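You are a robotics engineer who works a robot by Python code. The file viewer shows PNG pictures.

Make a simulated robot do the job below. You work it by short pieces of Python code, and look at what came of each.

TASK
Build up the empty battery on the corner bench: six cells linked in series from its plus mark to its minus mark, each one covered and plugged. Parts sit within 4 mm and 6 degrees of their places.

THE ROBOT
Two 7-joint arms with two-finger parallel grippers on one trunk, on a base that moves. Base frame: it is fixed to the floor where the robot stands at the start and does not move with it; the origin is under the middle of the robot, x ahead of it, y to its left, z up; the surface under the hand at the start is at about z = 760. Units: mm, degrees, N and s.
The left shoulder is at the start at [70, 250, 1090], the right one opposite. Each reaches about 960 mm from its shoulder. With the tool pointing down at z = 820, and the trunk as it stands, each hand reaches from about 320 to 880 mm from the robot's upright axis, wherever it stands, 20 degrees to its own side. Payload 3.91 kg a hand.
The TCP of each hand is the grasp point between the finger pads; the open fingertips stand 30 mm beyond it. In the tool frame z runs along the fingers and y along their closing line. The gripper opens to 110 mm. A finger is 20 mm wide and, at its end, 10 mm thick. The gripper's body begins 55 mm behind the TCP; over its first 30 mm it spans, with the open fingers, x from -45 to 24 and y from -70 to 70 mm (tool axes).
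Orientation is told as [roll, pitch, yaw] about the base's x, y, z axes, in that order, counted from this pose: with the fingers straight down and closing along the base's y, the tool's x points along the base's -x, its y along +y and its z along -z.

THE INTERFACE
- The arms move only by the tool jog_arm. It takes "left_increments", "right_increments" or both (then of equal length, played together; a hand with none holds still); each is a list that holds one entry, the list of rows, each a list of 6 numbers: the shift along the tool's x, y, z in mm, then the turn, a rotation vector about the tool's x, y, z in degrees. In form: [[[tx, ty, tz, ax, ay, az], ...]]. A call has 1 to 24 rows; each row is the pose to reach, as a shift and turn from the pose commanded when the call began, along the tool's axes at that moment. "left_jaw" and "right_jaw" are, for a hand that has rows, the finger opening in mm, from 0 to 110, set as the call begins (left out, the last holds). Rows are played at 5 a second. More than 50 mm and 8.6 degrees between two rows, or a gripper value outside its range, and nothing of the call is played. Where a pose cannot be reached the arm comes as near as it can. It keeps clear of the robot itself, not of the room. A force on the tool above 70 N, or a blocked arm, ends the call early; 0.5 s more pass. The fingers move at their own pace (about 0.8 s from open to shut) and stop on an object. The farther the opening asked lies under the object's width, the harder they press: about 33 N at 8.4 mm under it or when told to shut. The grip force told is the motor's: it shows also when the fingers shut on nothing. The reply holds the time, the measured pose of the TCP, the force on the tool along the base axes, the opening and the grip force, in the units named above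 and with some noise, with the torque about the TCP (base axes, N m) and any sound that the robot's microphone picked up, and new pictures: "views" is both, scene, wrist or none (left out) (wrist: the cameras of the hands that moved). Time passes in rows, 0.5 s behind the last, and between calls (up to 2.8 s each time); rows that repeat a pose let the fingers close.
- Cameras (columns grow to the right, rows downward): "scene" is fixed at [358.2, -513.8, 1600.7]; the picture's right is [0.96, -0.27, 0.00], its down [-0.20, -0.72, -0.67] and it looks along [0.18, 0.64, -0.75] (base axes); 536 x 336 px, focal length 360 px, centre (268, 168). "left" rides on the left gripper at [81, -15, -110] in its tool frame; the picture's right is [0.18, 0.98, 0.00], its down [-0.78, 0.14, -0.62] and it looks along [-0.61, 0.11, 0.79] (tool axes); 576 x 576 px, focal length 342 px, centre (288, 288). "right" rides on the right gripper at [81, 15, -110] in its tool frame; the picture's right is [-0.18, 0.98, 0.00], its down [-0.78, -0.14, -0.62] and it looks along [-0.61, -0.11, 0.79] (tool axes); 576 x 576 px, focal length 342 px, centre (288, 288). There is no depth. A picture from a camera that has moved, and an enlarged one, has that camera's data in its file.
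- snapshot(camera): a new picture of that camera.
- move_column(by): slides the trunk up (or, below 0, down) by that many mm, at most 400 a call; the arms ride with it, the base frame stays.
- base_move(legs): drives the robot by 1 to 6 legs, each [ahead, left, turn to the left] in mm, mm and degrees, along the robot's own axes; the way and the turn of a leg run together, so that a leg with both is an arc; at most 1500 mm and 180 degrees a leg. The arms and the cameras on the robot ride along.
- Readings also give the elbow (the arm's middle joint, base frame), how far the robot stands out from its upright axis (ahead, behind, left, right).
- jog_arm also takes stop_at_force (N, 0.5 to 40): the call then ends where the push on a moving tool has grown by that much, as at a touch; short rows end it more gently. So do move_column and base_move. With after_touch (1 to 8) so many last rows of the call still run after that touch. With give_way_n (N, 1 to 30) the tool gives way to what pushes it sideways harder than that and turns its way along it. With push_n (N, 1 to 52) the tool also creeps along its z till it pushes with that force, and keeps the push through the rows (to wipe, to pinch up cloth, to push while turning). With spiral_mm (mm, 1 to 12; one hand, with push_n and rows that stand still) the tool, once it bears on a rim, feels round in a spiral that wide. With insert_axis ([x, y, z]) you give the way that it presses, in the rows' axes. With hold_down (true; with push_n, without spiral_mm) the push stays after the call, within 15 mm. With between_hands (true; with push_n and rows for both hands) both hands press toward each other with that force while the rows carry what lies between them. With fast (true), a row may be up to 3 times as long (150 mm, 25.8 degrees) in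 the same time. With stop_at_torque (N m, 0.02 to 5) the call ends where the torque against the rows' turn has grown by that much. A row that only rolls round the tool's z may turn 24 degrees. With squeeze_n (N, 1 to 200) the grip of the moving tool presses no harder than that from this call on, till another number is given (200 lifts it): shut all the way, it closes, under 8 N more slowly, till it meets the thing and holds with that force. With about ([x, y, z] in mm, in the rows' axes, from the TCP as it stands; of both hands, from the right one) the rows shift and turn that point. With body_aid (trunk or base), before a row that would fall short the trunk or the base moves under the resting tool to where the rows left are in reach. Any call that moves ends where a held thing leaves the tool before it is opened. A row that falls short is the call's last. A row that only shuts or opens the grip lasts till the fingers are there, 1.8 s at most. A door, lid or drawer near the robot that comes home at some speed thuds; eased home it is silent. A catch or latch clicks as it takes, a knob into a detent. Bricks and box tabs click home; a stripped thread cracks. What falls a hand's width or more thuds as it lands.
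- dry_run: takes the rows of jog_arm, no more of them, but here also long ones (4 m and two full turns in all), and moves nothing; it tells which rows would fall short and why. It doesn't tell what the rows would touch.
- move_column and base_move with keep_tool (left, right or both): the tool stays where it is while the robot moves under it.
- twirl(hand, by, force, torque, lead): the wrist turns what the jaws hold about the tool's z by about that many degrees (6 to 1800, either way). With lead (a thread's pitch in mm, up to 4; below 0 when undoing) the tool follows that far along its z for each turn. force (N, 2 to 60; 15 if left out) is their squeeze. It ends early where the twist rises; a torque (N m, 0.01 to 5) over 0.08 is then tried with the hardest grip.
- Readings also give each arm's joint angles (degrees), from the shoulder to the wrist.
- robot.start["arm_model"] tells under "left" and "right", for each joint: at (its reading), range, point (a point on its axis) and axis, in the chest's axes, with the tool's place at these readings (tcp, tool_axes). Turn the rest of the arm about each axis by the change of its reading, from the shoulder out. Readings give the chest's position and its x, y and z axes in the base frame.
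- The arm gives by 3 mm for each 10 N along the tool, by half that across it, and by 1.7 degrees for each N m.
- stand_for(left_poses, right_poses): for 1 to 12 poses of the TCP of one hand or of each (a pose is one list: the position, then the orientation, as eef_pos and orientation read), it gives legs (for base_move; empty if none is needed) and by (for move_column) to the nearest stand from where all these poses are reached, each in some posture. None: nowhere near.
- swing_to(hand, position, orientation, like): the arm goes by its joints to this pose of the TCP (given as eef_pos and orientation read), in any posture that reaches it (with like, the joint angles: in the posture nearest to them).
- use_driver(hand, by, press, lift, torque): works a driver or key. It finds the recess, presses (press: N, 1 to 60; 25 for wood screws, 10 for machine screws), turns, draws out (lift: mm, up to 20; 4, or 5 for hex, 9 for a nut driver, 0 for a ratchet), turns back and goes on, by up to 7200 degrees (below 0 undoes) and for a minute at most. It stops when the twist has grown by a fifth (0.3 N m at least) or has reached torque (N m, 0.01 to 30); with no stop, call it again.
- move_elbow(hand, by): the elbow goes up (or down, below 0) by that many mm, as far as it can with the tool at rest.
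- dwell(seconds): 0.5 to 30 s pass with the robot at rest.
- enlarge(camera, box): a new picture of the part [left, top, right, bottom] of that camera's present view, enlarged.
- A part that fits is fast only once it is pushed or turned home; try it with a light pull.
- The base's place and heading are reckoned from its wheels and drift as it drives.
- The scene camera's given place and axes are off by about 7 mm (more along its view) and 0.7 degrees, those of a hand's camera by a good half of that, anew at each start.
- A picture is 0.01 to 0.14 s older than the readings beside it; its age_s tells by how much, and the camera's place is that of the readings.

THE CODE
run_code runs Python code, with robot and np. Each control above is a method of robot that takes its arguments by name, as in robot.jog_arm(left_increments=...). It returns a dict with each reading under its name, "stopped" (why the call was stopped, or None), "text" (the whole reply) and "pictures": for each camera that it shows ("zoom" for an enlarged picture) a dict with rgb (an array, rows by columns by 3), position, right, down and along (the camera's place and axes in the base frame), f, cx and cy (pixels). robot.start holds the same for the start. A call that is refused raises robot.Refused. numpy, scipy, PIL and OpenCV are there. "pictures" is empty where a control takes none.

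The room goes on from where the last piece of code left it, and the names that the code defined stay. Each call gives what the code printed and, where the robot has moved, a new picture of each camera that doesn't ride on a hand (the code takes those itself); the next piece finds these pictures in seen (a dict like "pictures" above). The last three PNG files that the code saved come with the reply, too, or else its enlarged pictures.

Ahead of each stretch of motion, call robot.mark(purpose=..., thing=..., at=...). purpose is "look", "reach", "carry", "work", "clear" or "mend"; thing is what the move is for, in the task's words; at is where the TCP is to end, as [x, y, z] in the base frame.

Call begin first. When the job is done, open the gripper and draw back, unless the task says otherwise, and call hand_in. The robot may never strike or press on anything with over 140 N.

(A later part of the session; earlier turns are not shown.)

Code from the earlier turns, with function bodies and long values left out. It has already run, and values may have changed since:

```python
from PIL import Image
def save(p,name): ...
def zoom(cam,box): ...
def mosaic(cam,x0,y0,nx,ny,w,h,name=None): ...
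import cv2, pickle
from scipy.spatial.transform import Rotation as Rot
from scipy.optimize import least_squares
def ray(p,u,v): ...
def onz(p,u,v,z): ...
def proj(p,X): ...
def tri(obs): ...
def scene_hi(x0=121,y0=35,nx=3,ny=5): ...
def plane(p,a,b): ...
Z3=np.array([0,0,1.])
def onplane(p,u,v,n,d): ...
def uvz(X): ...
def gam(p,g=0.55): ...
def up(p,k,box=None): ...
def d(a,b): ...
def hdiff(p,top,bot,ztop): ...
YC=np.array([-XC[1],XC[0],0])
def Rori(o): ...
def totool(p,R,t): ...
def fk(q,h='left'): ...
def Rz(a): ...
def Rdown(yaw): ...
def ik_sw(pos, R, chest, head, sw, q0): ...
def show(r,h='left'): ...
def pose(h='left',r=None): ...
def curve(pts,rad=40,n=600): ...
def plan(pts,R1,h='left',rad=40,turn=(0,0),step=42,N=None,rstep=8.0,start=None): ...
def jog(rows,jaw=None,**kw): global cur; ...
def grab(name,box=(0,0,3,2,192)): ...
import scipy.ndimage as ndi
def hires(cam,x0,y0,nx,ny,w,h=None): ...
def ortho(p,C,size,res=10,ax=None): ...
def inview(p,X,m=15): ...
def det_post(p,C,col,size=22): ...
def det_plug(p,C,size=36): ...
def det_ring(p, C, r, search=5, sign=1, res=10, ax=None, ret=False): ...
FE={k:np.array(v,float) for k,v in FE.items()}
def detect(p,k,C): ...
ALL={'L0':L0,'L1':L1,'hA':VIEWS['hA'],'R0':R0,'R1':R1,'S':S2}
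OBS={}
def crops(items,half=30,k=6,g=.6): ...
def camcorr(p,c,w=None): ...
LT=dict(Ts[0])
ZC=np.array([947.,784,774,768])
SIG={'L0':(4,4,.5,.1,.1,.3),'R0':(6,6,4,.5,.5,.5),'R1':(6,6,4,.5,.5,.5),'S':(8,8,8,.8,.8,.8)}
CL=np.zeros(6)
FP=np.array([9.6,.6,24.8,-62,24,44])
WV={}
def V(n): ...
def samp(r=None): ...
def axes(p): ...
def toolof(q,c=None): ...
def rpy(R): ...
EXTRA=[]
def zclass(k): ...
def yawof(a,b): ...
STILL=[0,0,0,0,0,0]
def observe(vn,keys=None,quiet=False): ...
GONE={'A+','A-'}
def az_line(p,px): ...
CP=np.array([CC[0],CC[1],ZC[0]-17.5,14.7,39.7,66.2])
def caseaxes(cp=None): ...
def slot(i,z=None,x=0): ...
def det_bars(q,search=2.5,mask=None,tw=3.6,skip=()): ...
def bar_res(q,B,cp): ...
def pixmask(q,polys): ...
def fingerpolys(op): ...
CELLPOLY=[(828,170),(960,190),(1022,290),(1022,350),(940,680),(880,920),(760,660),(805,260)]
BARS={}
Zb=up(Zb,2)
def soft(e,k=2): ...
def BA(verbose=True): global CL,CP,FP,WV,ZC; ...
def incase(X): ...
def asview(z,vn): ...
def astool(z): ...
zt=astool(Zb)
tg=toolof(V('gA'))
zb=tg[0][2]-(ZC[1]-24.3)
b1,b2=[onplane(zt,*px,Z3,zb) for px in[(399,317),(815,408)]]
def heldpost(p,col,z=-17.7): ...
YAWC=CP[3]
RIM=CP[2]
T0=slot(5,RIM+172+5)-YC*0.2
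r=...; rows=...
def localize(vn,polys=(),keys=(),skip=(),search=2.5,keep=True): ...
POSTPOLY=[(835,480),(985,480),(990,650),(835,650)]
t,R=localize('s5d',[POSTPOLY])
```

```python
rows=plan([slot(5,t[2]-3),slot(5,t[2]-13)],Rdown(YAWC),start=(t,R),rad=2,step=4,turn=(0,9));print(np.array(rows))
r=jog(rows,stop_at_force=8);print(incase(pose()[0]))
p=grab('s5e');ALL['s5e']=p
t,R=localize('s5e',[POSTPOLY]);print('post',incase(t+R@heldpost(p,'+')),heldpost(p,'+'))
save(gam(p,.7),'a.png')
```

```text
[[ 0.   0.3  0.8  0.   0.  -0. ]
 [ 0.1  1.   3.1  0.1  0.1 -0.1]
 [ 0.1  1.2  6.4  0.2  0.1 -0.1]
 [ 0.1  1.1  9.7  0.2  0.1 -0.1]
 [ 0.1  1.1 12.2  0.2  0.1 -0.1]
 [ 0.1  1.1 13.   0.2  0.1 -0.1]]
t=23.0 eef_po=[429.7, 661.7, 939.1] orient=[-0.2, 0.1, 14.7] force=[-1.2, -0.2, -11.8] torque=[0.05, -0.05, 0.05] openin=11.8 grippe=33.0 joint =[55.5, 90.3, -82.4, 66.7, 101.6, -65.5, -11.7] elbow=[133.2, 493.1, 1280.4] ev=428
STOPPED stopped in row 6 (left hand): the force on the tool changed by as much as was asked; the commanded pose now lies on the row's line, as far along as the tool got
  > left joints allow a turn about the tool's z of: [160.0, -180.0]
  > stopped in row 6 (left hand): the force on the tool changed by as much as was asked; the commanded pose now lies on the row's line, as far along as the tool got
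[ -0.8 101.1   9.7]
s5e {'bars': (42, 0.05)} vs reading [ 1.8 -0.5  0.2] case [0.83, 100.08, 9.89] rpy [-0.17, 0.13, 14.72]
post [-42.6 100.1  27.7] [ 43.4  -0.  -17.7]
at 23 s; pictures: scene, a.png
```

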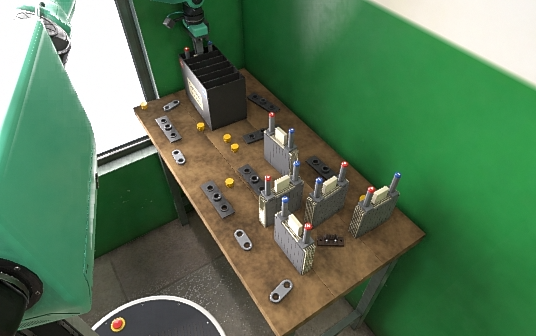

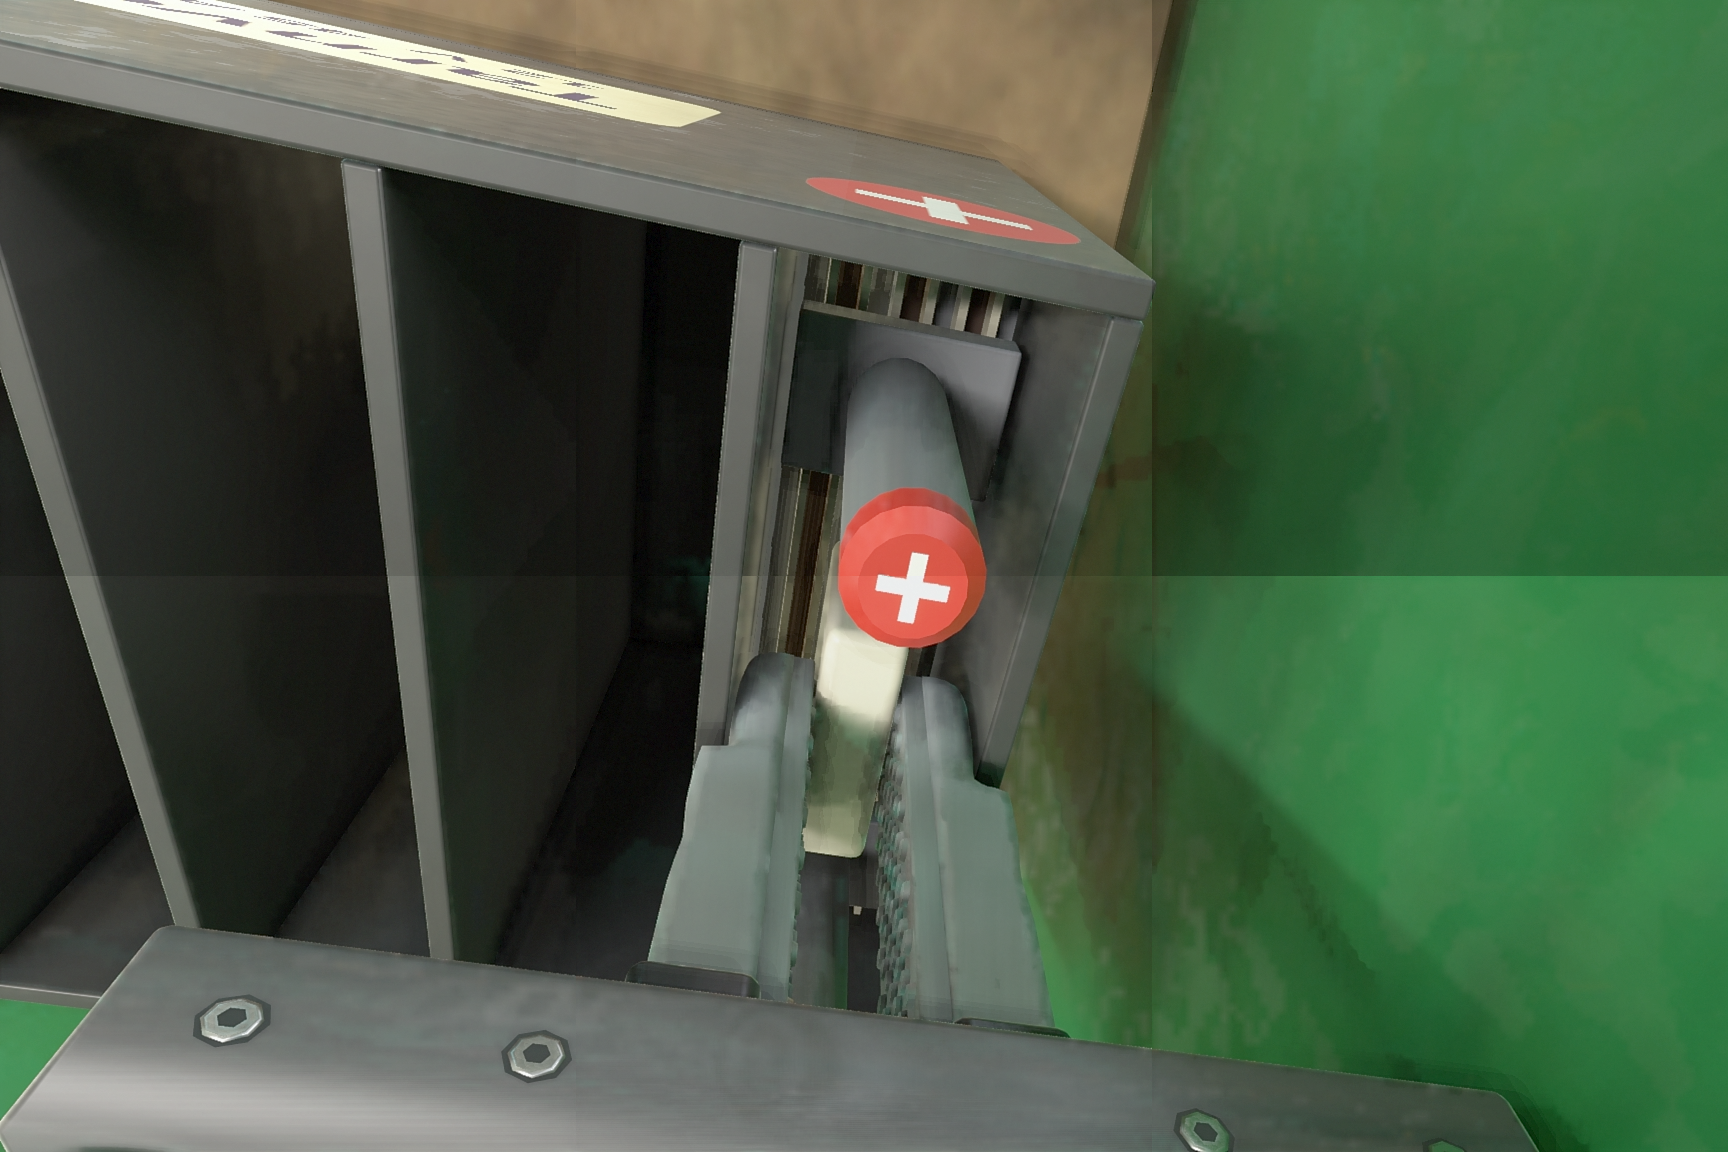

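```python
def release(jaw,dz,thing,start=None):
    t,R=start or pose()
    robot.mark(purpose='clear',thing=thing,at=(t+[0,0,dz]).round().tolist())
    rows=[STILL]+plan([t+[0,0,dz]],R,start=(t,R),step=30)
    return jog(rows,jaw=jaw)
def postsincase(vn,i,front,z=None):
    q=V(vn);z=z or RIM+26.3;out=[]
    for x,col in((-43,front),(43,'-' if front=='+' else '+')):
        C=slot(i,z,x);X=det_post(q,C,col,26) if inview(q,C,30) else None
        out.append(None if X is None else np.round((incase(X)-incase(C))[:2],2).tolist())
    return out
release(15.2,55,'first cell',start=(t,R))
p=grab('s5r');ALL['s5r']=p;t,R=localize('s5r');print(postsincase('s5r',5,'+'));save(gam(p,.7),'a.png')
cB=(FE['B+']+FE['B-'])/2;yB=yawof(FE['B-'],FE['B+'])
robot.mark(purpose='reach',thing='second cell',at=(cB-[0,0,17.5]).round().tolist())
rows=plan([t+[0,0,25]-YC*25,cB+[0,0,75],cB+[0,0,45]],Rdown(yB),start=(t,R),rad=[25,30],turn=(70,35));print(len(rows))
r=jog(rows,jaw=30)
p=grab('hB');ALL['hB']=p;save(gam(p,.8),'b.png')
```

```text
t=24.5 eef_po=[429.5, 659.7, 993.0] orient=[-0.3, 0.0, 14.8] force=[-0.3, -0.3, -1.3] torque=[0.03, -0.01, -0.02] openin=14.8 grippe=0.1 joint =[58.0, 93.5, -77.7, 69.8, 99.0, -72.2, -10.2] elbow=[118.3, 493.1, 1294.9] ev=432
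  > left joints allow a turn about the tool's z of: [160.0, -180.0]
s5r {'bars': (76, 0.08)} vs reading [ 1.6 -0.1  0.7] case [0.06, 98.64, 64.29] rpy [-0.23, -0.0, 14.78]
[[0.93, -0.06], [0.64, -0.22]]
17
t=29.1 eef_po=[600.2, 209.8, 992.2] orient=[-0.1, -0.1, 112.6] force=[0.4, -1.1, 0.7] torque=[-0.04, -0.01, 0.04] openin=29.9 grippe=0.0 joint =[64.5, 62.2, -72.9, 104.9, 77.1, -87.5, 153.6] elbow=[303.2, 437.3, 1202.9] ev=322
  > left joints allow a turn about the tool's z of: [320.0, -20.0]
at 29 s; pictures: scene, a.png, b.png
```

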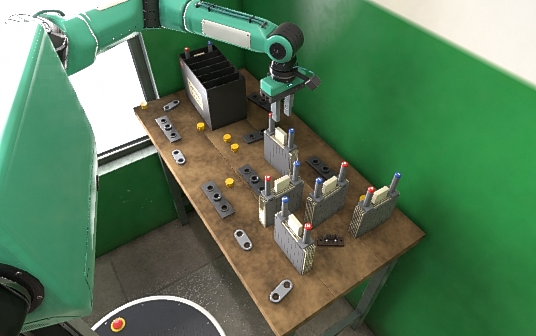

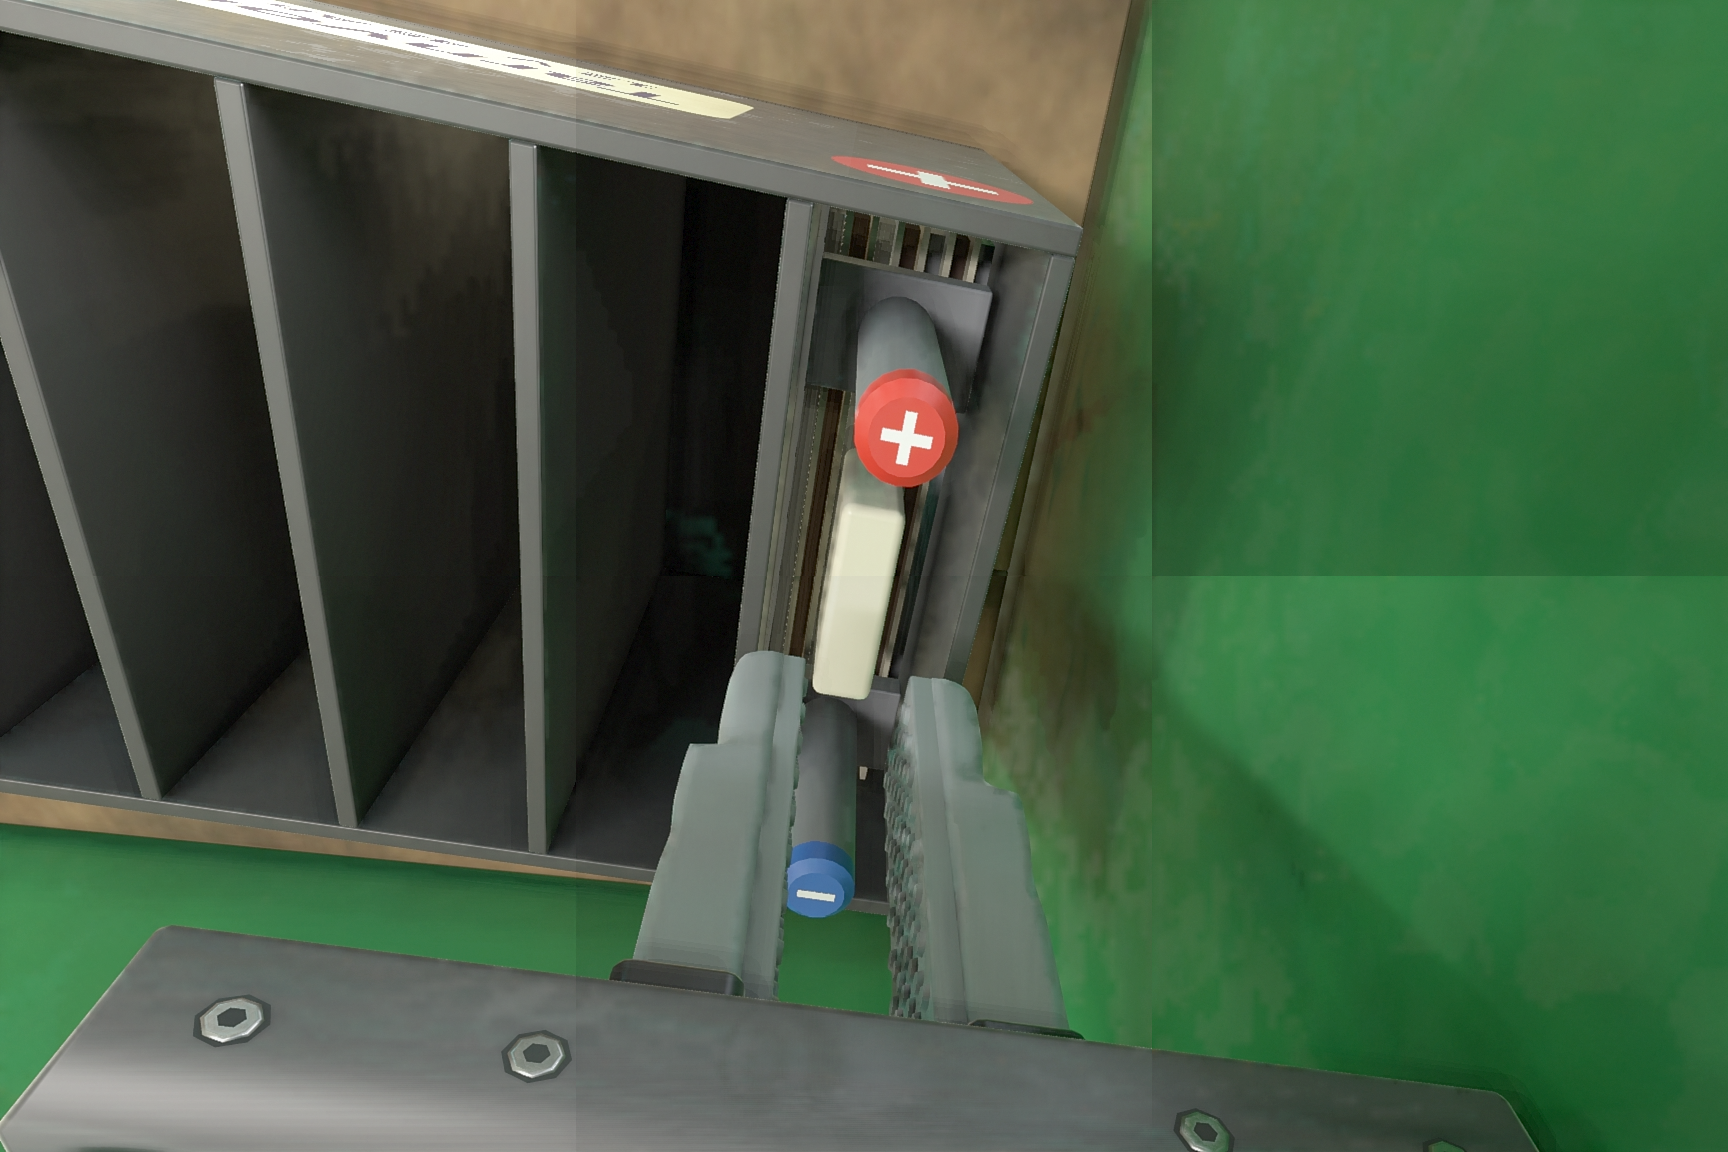

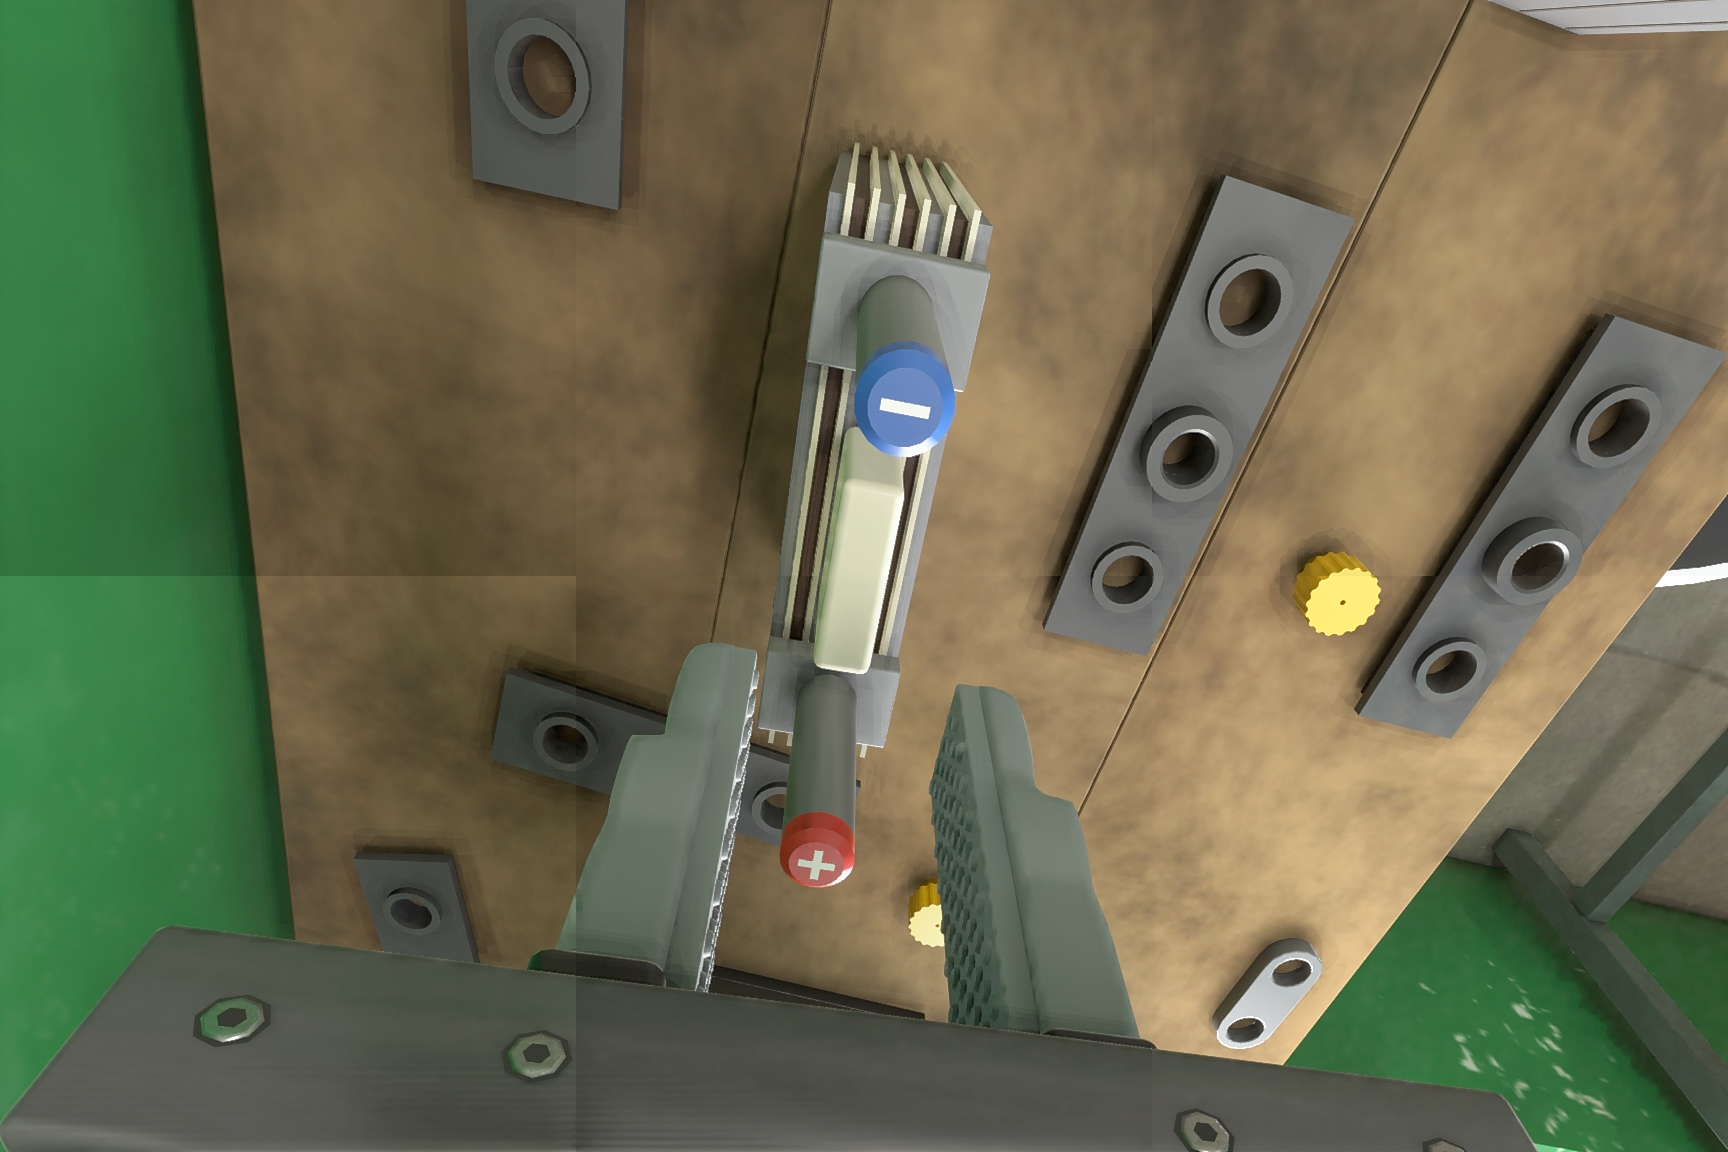

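```python
import time
def live(): return [k for k in FE if k not in GONE and zclass(k) is not None]
t,R=localize('hB',keys=live(),skip='all')
t0_=time.time();BA();print(time.time()-t0_)
def cellinview(vn,c):
    q=V(vn);a=det_post(q,FE[c+'+'],'+',28);b=det_post(q,FE[c+'-'],'-',28);print('posts',a-FE[c+'+'],b-FE[c+'-'],d(a,b));return a,b
a,b=cellinview('hB','B');t,R=toolof(V('hB'));print(R.T@(a-t),R.T@(b-t))
```

```text
hB {'B+': 0.06, 'B-': 0.05, 'plug3': 0.04, 'cov1b': 0.03, 'cov2a': 0.05, 'cov2b': 0.04, 'cov4a': 0.07, 'cov4b': 0.02, 'cov5b': 0.06, 'cov6b': 0.09, 'link2a': 0.07, 'link2b': 0.09} vs reading [-0.8 -0.9  0.3] case [47.95, -380.03, 63.12] rpy [-0.11, -0.09, 112.61]
cost 51.0 CL [3.44, 0.99, -3.21, -0.16, -0.14, -0.01] sd [0.14, 0.17, 0.47, 0.04, 0.04, 0.04] zc [947.5 783.2 774.2 768.2] CP [455.73, 564.33, 929.41, 14.84, 39.97, 66.79]
cam in tool [  82.8  -11.8 -113.1]
L0 [-2.19, 1.31, 0.62, -0.04, -0.02, 0.21] [] rms 0.03 [] 0.05
L1 [-0.55, 0.71, 1.61, 0.12, -0.06, 0.02] [-0.0, -0.24, -0.72, 0.02, 0.01, -0.02] rms 0.02 [] 0.03
R0 [-0.4, -0.25, 0.11, 0.32, 0.34, 0.33] [] rms 0.01 [] 
R1 [0.8, -3.81, -0.28, 0.41, 0.27, 0.3] [] rms 0.01 [] 
S [1.33, -2.91, 3.92, -0.01, -0.17, 0.36] [] rms 0.05 [] 
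gA [-0.53, 0.48, 0.48, 0.04, -0.04, 0.06] [0.19, 0.01, 0.26, -0.04, 0.07, 0.07] rms 0.05 [] 
hA [-0.07, 1.14, -1.96, 0.05, -0.0, -0.08] [0.14, -0.27, -0.3, -0.01, 0.14, 0.1] rms 0.02 [] 
hB [1.08, 0.87, 0.35, 0.03, 0.01, -0.09] [-0.78, -0.61, 0.31, 0.0, -0.02, 0.02] rms 0.02 [] 
s5d [-0.94, -0.17, -0.81, -0.05, -0.03, 0.01] [0.37, -0.04, -0.82, 0.08, 0.01, -0.02] rms  [] 0.07
s5e [-0.61, -0.16, -0.8, -0.03, -0.05, 0.01] [1.27, -0.41, 0.22, 0.02, 0.04, 0.02] rms  [] 0.04
s5h [-0.25, 0.25, -1.06, -0.0, 0.04, -0.08] [-0.77, -0.21, 0.15, 0.02, 0.04, -0.0] rms 0.01 [] 0.07
s5r [-1.08, 0.61, -0.13, -0.08, -0.06, 0.04] [1.1, -0.02, 0.77, 0.09, 0.04, -0.03] rms  [] 0.06
7.407878398895264
posts [0. 0. 0.] [ 0.  0. -0.] 86.1
[-41.7   0.7  45.1] [44.3  0.8 44.9]
at 29 s; pictures: none, as the robot has not moved
```

```python
YAWC=CP[3];RIM=CP[2]
def grasp_cell(c,vn,front):
    a,b=cellinview(vn,c);t,R=toolof(V(vn))
    yw=yawof(a,b) if front=='+' else yawof(b,a)
    C=(a+b)/2-[0,0,17.7]
    rows=plan([C+[0,0,30],C],Rdown(yw),start=(t,R),step=22,rad=10,turn=(0,25))
    r=jog(rows);assert not r['stopped']
    r=jog([STILL]*2,jaw=0);GONE.update({c+'+',c+'-'})
    assert 10<r['left_opening']<13.5
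    p=grab('g'+c);ALL['g'+c]=p;print('post in tool',heldpost(p,front))
    return localize('g'+c,[CELLPOLY],keys=live(),skip='all')
def foot(p):
    q=astool(p);im,X=ortho(q,[61,0,172],(10,40),10);g=im.astype(float).min(2)
    col=g[:,40:50].mean(1);col=col-np.percentile(col,10);y=X[:,0,1]
    sc=[np.interp(o+np.arange(-2.5,3)*4.92,y[::-1],col[::-1]).sum() for o in np.linspace(-2.4,2.4,97)]
    sc=ndi.gaussian_filter1d(np.array(sc),6);return round(float(np.linspace(-2.4,2.4,97)[np.argmax(sc)]),2)
print('foot ref',foot(ALL['s5h']))
def carry_cell(c,i,name,t,R,front,turn0=60):
    robot.mark(purpose='carry',thing=name+' into its slot',at=slot(i,RIM+10).round().tolist())
    rows=plan([[t[0],t[1],1142],slot(i,1142),slot(i,RIM+172+10)],Rdown(YAWC),start=(t,R),rad=[35,26],turn=(turn0,70));print(len(rows))
    r=jog(rows);assert not r['stopped']
    vn='s%dh'%i;p=grab(vn);ALL[vn]=p;save(gam(p,.7),'a.png')
    t,R=localize(vn,[CELLPOLY]+postpolys(vn),keys=[k for k in live() if k.startswith('cov')])
    hp=heldpost(p,front);print('post in tool',hp,'foot y',foot(p),'foot in case',incase(t+R@[hp[0]-43,foot(p),172]),'slot y',CP[4]*(i-2.5))
    return t,R,hp
SEATED=[5]
def postpolys(vn):
    q=camcorr(ALL[vn],CL);out=[]
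    for i in SEATED:
        for x in(-43,43):
            P=[slot(i,RIM+z,x)+[dx,dy,0] for z in(-5,27) for dx,dy in[(8,0),(6,6),(0,8),(-6,6),(-8,0),(-6,-6),(0,-8),(6,-6)]]
            if all((np.array(P)-q['position'])@q['along']>20): out.append(cv2.convexHull(np.float32(proj(q,P)))[:,0])
    return out
t,R=grasp_cell('B','hB','-')
t,R,hp=carry_cell('B',4,'second cell',t,R,'-')
```

```text
foot ref 0.6
posts [0. 0. 0.] [ 0.  0. -0.] 86.1
t=30.6 eef_po=[599.2, 209.4, 928.9] orient=[-0.1, -0.2, 112.6] force=[-0.2, 0.1, 0.7] torque=[-0.02, 0.01, 0.0] openin=29.9 grippe=0.1 joint =[59.3, 60.2, -75.2, 101.2, 72.7, -81.1, 152.9] elbow=[305.3, 428.1, 1184.7] ev=313
  > left joints allow a turn about the tool's z of: [320.0, -20.0]
t=31.3 eef_po=[599.0, 209.4, 929.1] orient=[0.2, 0.1, 112.7] force=[-1.1, -0.3, 0.2] torque=[0.0, 0.04, -0.02] openin=11.8 grippe=33.0 joint =[59.2, 60.2, -75.1, 101.1, 73.2, -80.9, 152.6] elbow=[302.4, 428.9, 1184.7] ev=314
  > left joints allow a turn about the tool's z of: [320.0, -20.0]
post in tool [ 43.8   0.1 -17.7]
gB {'plug3': 0.04, 'cov1b': 0.07, 'cov2a': 0.03, 'cov2b': 0.03, 'cov4a': 0.07, 'cov6b': 0.1} vs reading [ 0.7 -0.8  0.8] case [48.09, -380.69, 0.51] rpy [0.21, 0.15, 112.59]
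19
t=36.2 eef_po=[439.6, 620.8, 1111.4] orient=[-0.1, -0.3, 14.9] force=[-0.1, -0.6, -14.0] torque=[0.0, 0.04, 0.01] openin=11.8 grippe=32.9 joint =[65.4, 97.7, -66.9, 80.2, 93.3, -88.9, -2.1] elbow=[91.1, 490.9, 1306.7] ev=439
  > left joints allow a turn about the tool's z of: [170.0, -170.0]
s4h {'bars': (101, 0.11), 'cov1a': 0.09, 'cov1b': 0.13, 'cov5b': 0.17} vs reading [ 0.9  0.7 -0.6] case [-0.09, 59.15, 181.4] rpy [0.04, -0.18, 14.94]
post in tool [ 45.4  -0.5 -17.7] foot y 0.9 foot in case [-2.  60.2  9.4] slot y 59.95150486658527
at 36 s; pictures: scene, a.png
```

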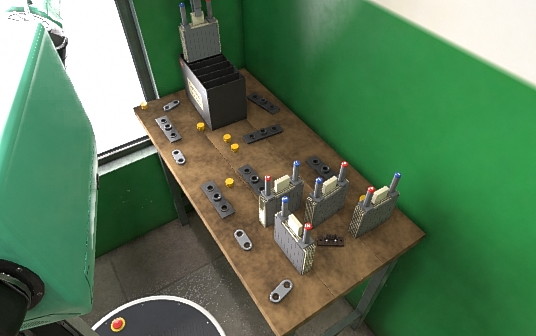

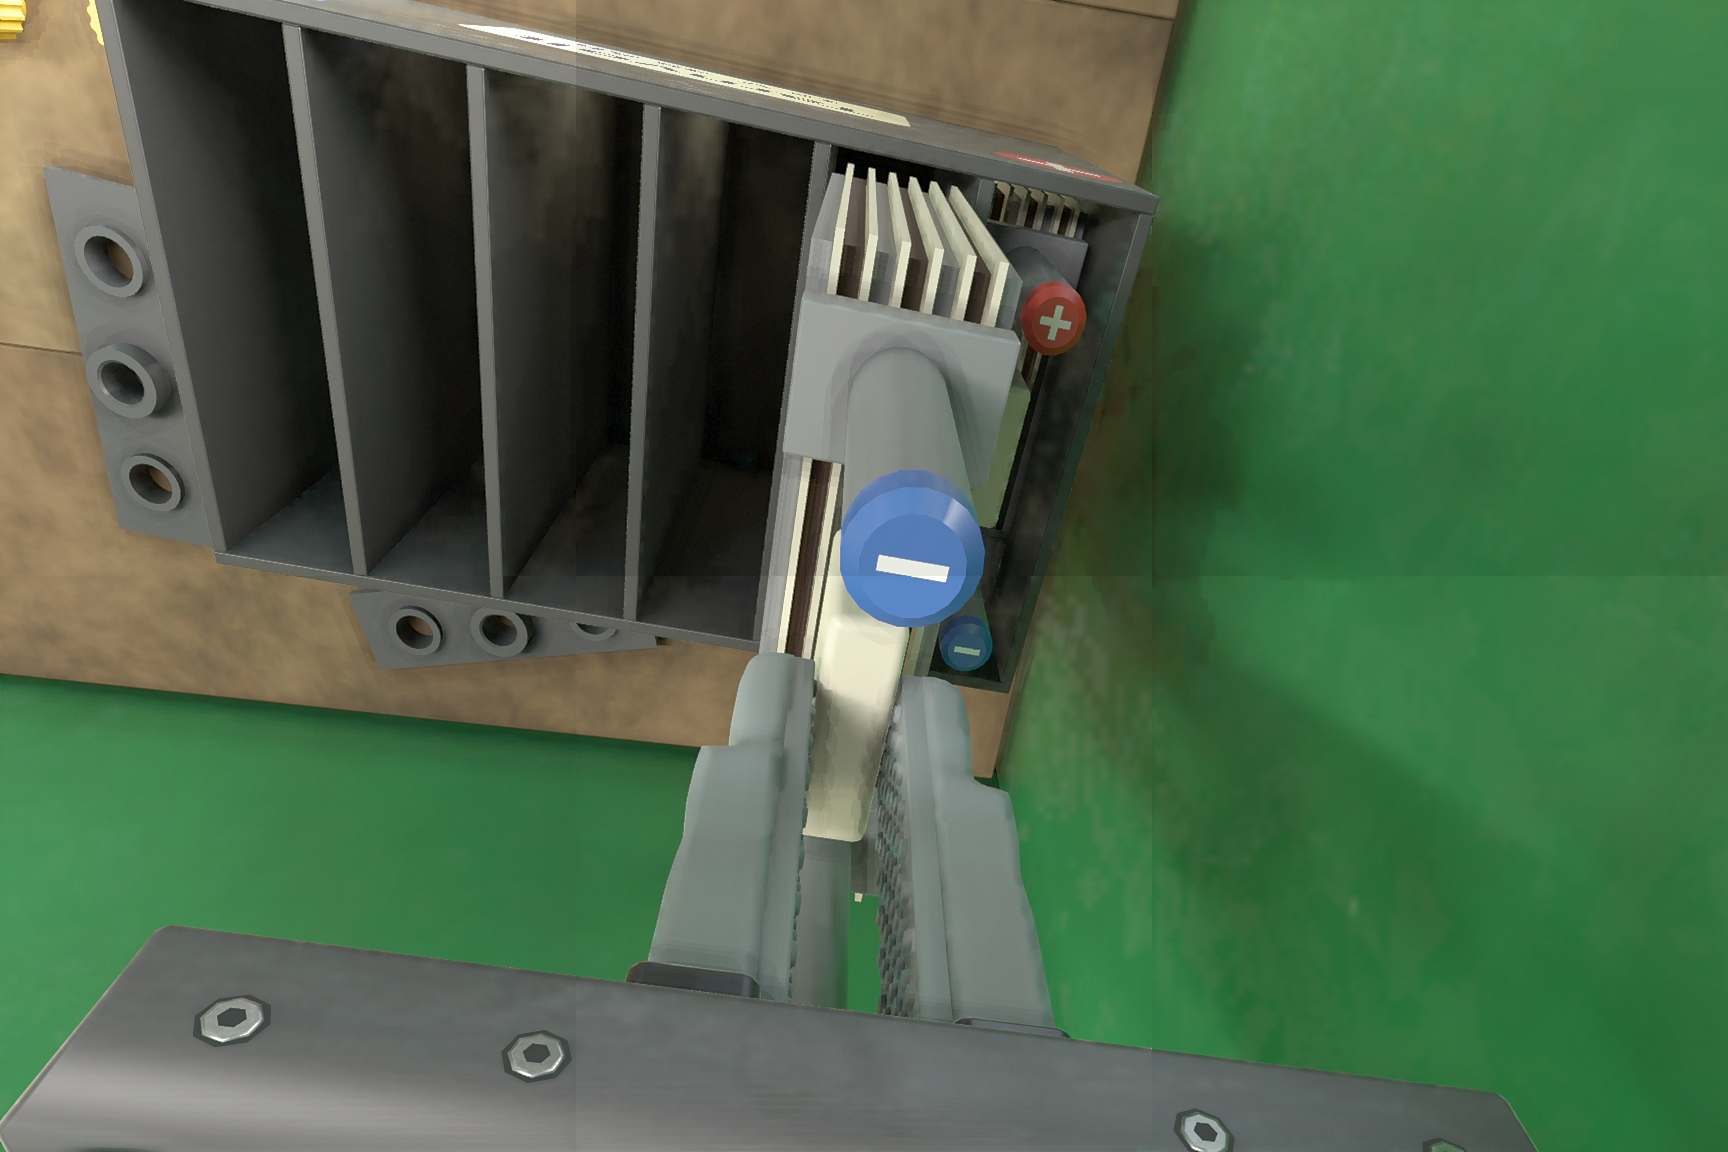

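```python
im=np.hstack([gam(ALL[k],.8)['rgb'][140:940,720:1060] for k in('s5h','gB','s4h')])
Image.fromarray(cv2.resize(im,None,fx=1.6,fy=1.6,interpolation=cv2.INTER_CUBIC)).save('a.png')
Sz2=hires('scene',160,0,2,2,67,42);save(gam(Sz2,.7),'b.png')
```

```text
at 36 s; pictures: a.png, b.png
```

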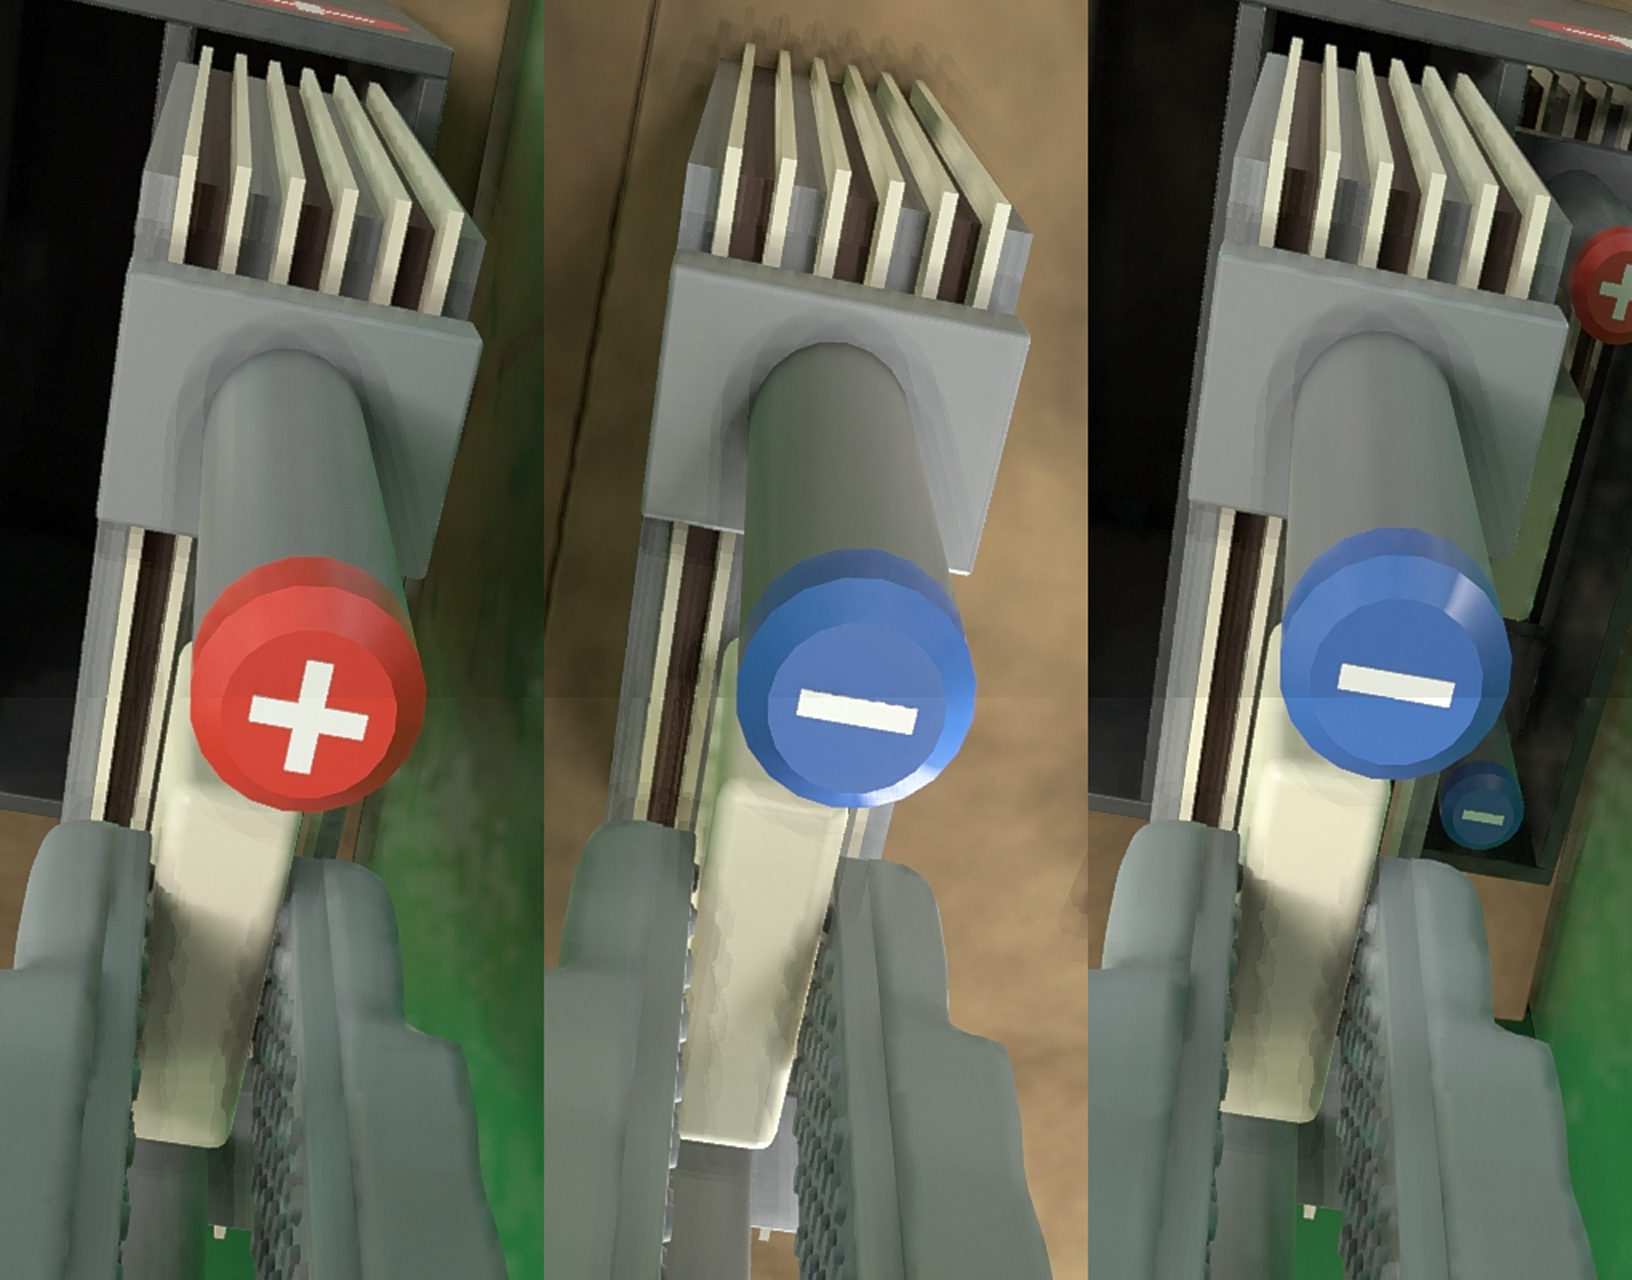

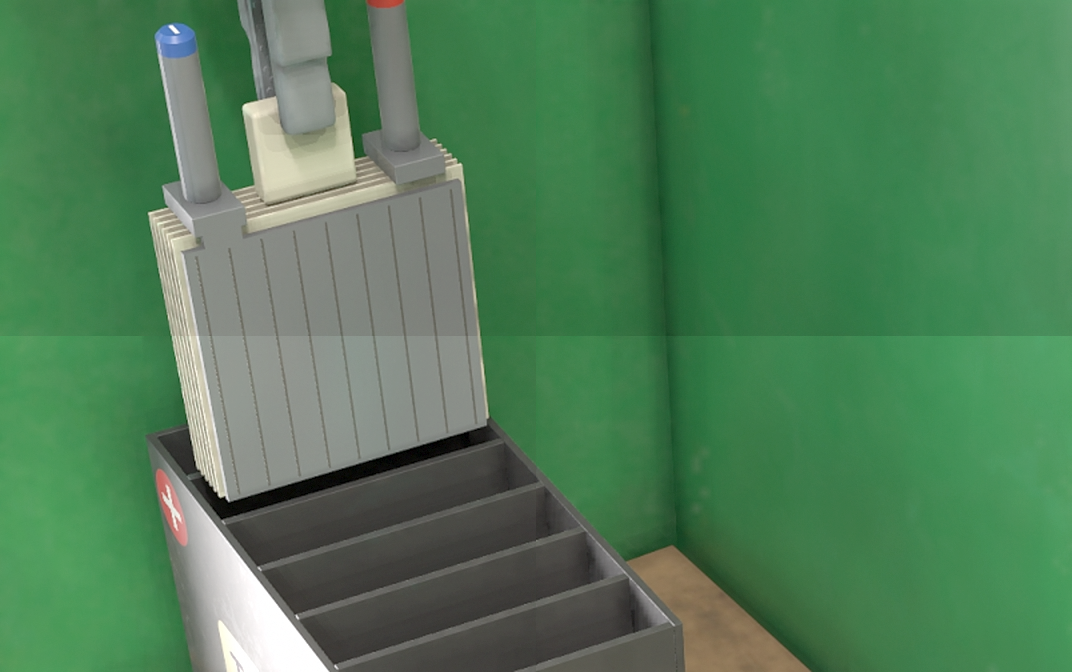

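```python
TT=camcorr(LT,CL)
# cell model, origin at the middle of the post tops, tool-like axes
CM=np.array([[43,0,0],[62.0,-12.3,188.7],[62.0,12.3,188.7],[62.0,-12.3,74.5],[62.0,12.3,74.5]])
def sepends(p,z,xg):
    q=astool(p);im,X=ortho(q,[xg,0,z],(14,40),10);g=im.astype(float).min(2);return im,X
def cellpose(p,front,x0=(0,0,-17.5,0,0,0),show_=False):
    q=astool(p);x=np.array(x0,float)
    def W(x,P):return x[:3]+P@Rot.from_rotvec(np.radians(x[3:])).as_matrix().T
    # post mark and its rim size
    P=det_post(q,[43,0,-17.5],front,28);uv0=proj(q,P)
    im,X=ortho(q,P,22,20);f=im.astype(float);c=(f[...,0]-np.maximum(f[...,1],f[...,2])>20) if front=='+' else (f[...,2]-f[...,0]>20)
    lab,n=ndi.label(ndi.binary_opening(c,iterations=2));c=ndi.binary_fill_holes(lab==1+np.argmax(ndi.sum(c,lab,range(1,n+1))))
    wy=np.ptp(X[c][:,1])
    # foot: ends of the six separators
    im,X=ortho(q,[61,0,172],(14,40),10);g=im.astype(float).min(2);y=X[:,0,1];xs=X[0,:,0]
    best=None
    for o in np.linspace(-2.4,2.4,49):
        prof=np.mean([ndi.map_coordinates(g,[np.full(len(xs),(y[0]-(o+k*4.9))*10),np.arange(len(xs))],order=1) for k in np.arange(-2.5,3)],0)
        gr=-ndi.gaussian_filter1d(prof,2,order=1);j=gr.argmax()
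        if best is None or gr[j]>best[0]:best=(gr[j],xs[j])
    xe=best[1];j=int((xe-.5-xs[0])*10);col=g[:,j-2:j+2].mean(1)
    oo=np.linspace(-2.4,2.4,97);sc=ndi.gaussian_filter1d(np.array([np.interp(o+np.arange(-2.5,3)*4.9,y[::-1],col[::-1]).sum() for o in oo]),5)
    return dict(post=P,wy=round(wy,2),foot=np.array([xe,oo[sc.argmax()],172]))
for k,f in(('gA','+'),('s5h','+'),('s5d','+'),('gB','-'),('s4h','-')):
    o=cellpose(ALL[k],f);print(k,np.round(o['post'],2).tolist(),o['wy'],np.round(o['foot'],2).tolist())
q=astool(ALL['gB'])
Pm=np.array([[43.8,.1,-17.7],[62.6,-12,172],[62.6,-12,57],[-19,5,19]]);uv=proj(q,Pm)+np.array([[-3.1,-15.6],[1.9,-3.7],[1.2,-5],[-2.5,-15.6]])
f=lambda x:np.r_[(proj(q,x[:3]+[0,0,24]+(Pm-[0,0,24])@Rot.from_rotvec(np.radians(x[3:])).as_matrix().T)-uv).ravel(),x[1]/.2,x[5]/.2]
s=least_squares(f,np.zeros(6));print(np.round(s.x,2).tolist(),np.round(s.fun,1))
```

```text
gA [43.1, -0.1, -17.5] 18.7 [62.45, 0.1, 172.0]
s5h [43.34, -0.06, -17.5] 14.75 [62.15, 0.55, 172.0]
s5d [43.27, -0.05, -17.5] 14.9 [58.85, 0.5, 172.0]
gB [43.75, 0.14, -17.5] 14.7 [62.45, 0.55, 172.0]
s4h [45.32, -0.51, -17.5] 14.3 [63.25, 0.6, 172.0]
[0.04, -0.2, 4.12, -0.13, 0.17, 0.16] [-0.1  0.  -0.   0.  -0.1  0.1  1.2 -0.  -1.   0.8]
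at 36 s; pictures: none, as the robot has not moved
```

```python
def plan(pts,R1,h='left',rad=40,turn=(0,0),step=42,N=None,rstep=8.0,start=None,ramp=2.0):
    p0,R0=start or pose(h)
    P,s=curve([p0]+list(pts),rad)
    rv=Rot.from_matrix(R0.T@R1).as_rotvec();ang=np.degrees(np.linalg.norm(rv))
    L=s[-1];a,b=turn[0],max(L-turn[1],turn[0]+1e-6)
    w=np.clip((s-a)/(b-a),0,1);w=0.7*w+0.3*(3*w*w-2*w**3)
    c=np.r_[0,np.cumsum(np.maximum(np.diff(s)/step,np.diff(w)*ang/rstep))]
    n=N or max(2,int(np.ceil(c[-1]+ramp)))
    n=min(n,24)
    t=np.linspace(0,n,2001);ra=min(ramp,n/2)
    v=np.minimum(1,np.minimum(t/ra,(n-t)/ra));u=np.cumsum(v);u=(u-u[0])/(u[-1]-u[0])
    ci=np.interp(np.arange(1,n+1),t,u)*c[-1]
    rows=[]
    for x in ci:
        p=np.array([np.interp(x,c,P[:,k]) for k in range(3)]);ww=np.interp(x,c,w)
        rows.append([round(float(z),3) for z in np.r_[R0.T@(p-p0),np.degrees(rv*ww)]])
    A=np.vstack([np.zeros(6),rows]);D=np.diff(A,axis=0)
    assert np.linalg.norm(D[:,:3],axis=1).max()<49.9 and np.linalg.norm(D[:,3:],axis=1).max()<8.55,(np.linalg.norm(D[:,:3],axis=1).max(),np.linalg.norm(D[:,3:],axis=1).max())
    return rows
def held(p,front):
    """offset of the held cell: x from the post's ray, slide from where the ray meets the hand's mid plane"""
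    q=astool(p);P=det_post(q,[43,0,-19],front,28);uv=proj(q,P)
    X=onplane(q,*uv,np.array([0,1.,0]),0.0);return X
for k,f in(('gA','+'),('s5h','+'),('gB','-'),('s4h','-')):print(k,held(ALL[k],f))
FLOOR=RIM-162.1
def lower_cell(i,front,t,R,dx,zfoot,dy=0.4):
    O,A=caseaxes();off=A@[dx,-dy,0]
    top=slot(i,t[2]-3)+off;low=slot(i,FLOOR+zfoot+6)+off
    rows=plan([top,low],Rdown(YAWC),start=(t,R),rad=3,step=22,ramp=4,turn=(0,np.linalg.norm(low-top)-4));print(np.array(rows)[:4])
    r=jog(rows);assert not r['stopped'] and r['left_force'][2]<-10
    vn='s%dd'%i;p=grab(vn);ALL[vn]=p
    t,R=localize(vn,[POSTPOLY]+postpolys(vn));X=held(p,front);print('post in tool',X,'in case',incase(t+R@X)-incase(slot(i)))
    return t,R,X
t,R=toolof(V('s4h'))
t,R,X=lower_cell(4,'-',t,R,0.8,176)
save(gam(ALL['s4d'],.7),'a.png')
```

```text
gA [ 42.7   0.  -16.6]
s5h [ 43.1   0.  -16.9]
gB [ 44.2   0.  -18.6]
s4h [ 43.6   0.  -13. ]
[[-0.6  0.3  2.5  0.   0.1  0. ]
 [-0.9  0.4 10.   0.   0.2  0.1]
 [-0.8  0.4 22.7  0.   0.2  0.1]
 [-0.8  0.4 40.4  0.   0.2  0.1]]
t=39.1 eef_po=[440.0, 620.5, 950.6] orient=[0.0, -0.1, 14.6] force=[-0.4, -0.1, -14.7] torque=[0.0, 0.02, -0.01] openin=11.8 grippe=32.7 joint =[54.3, 92.6, -79.1, 75.7, 98.0, -66.2, -4.0] elbow=[120.9, 491.8, 1291.4] ev=430
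  > left joints allow a turn about the tool's z of: [160.0, -170.0]
s4d {'bars': (66, 0.04)} vs reading [ 1.2  1.3 -0.7] case [0.67, 59.33, 20.53] rpy [0.01, -0.07, 14.56]
post in tool [ 43.5   0.  -13. ] in case [-42.9  -0.4  33.4]
at 39 s; pictures: scene, a.png
```

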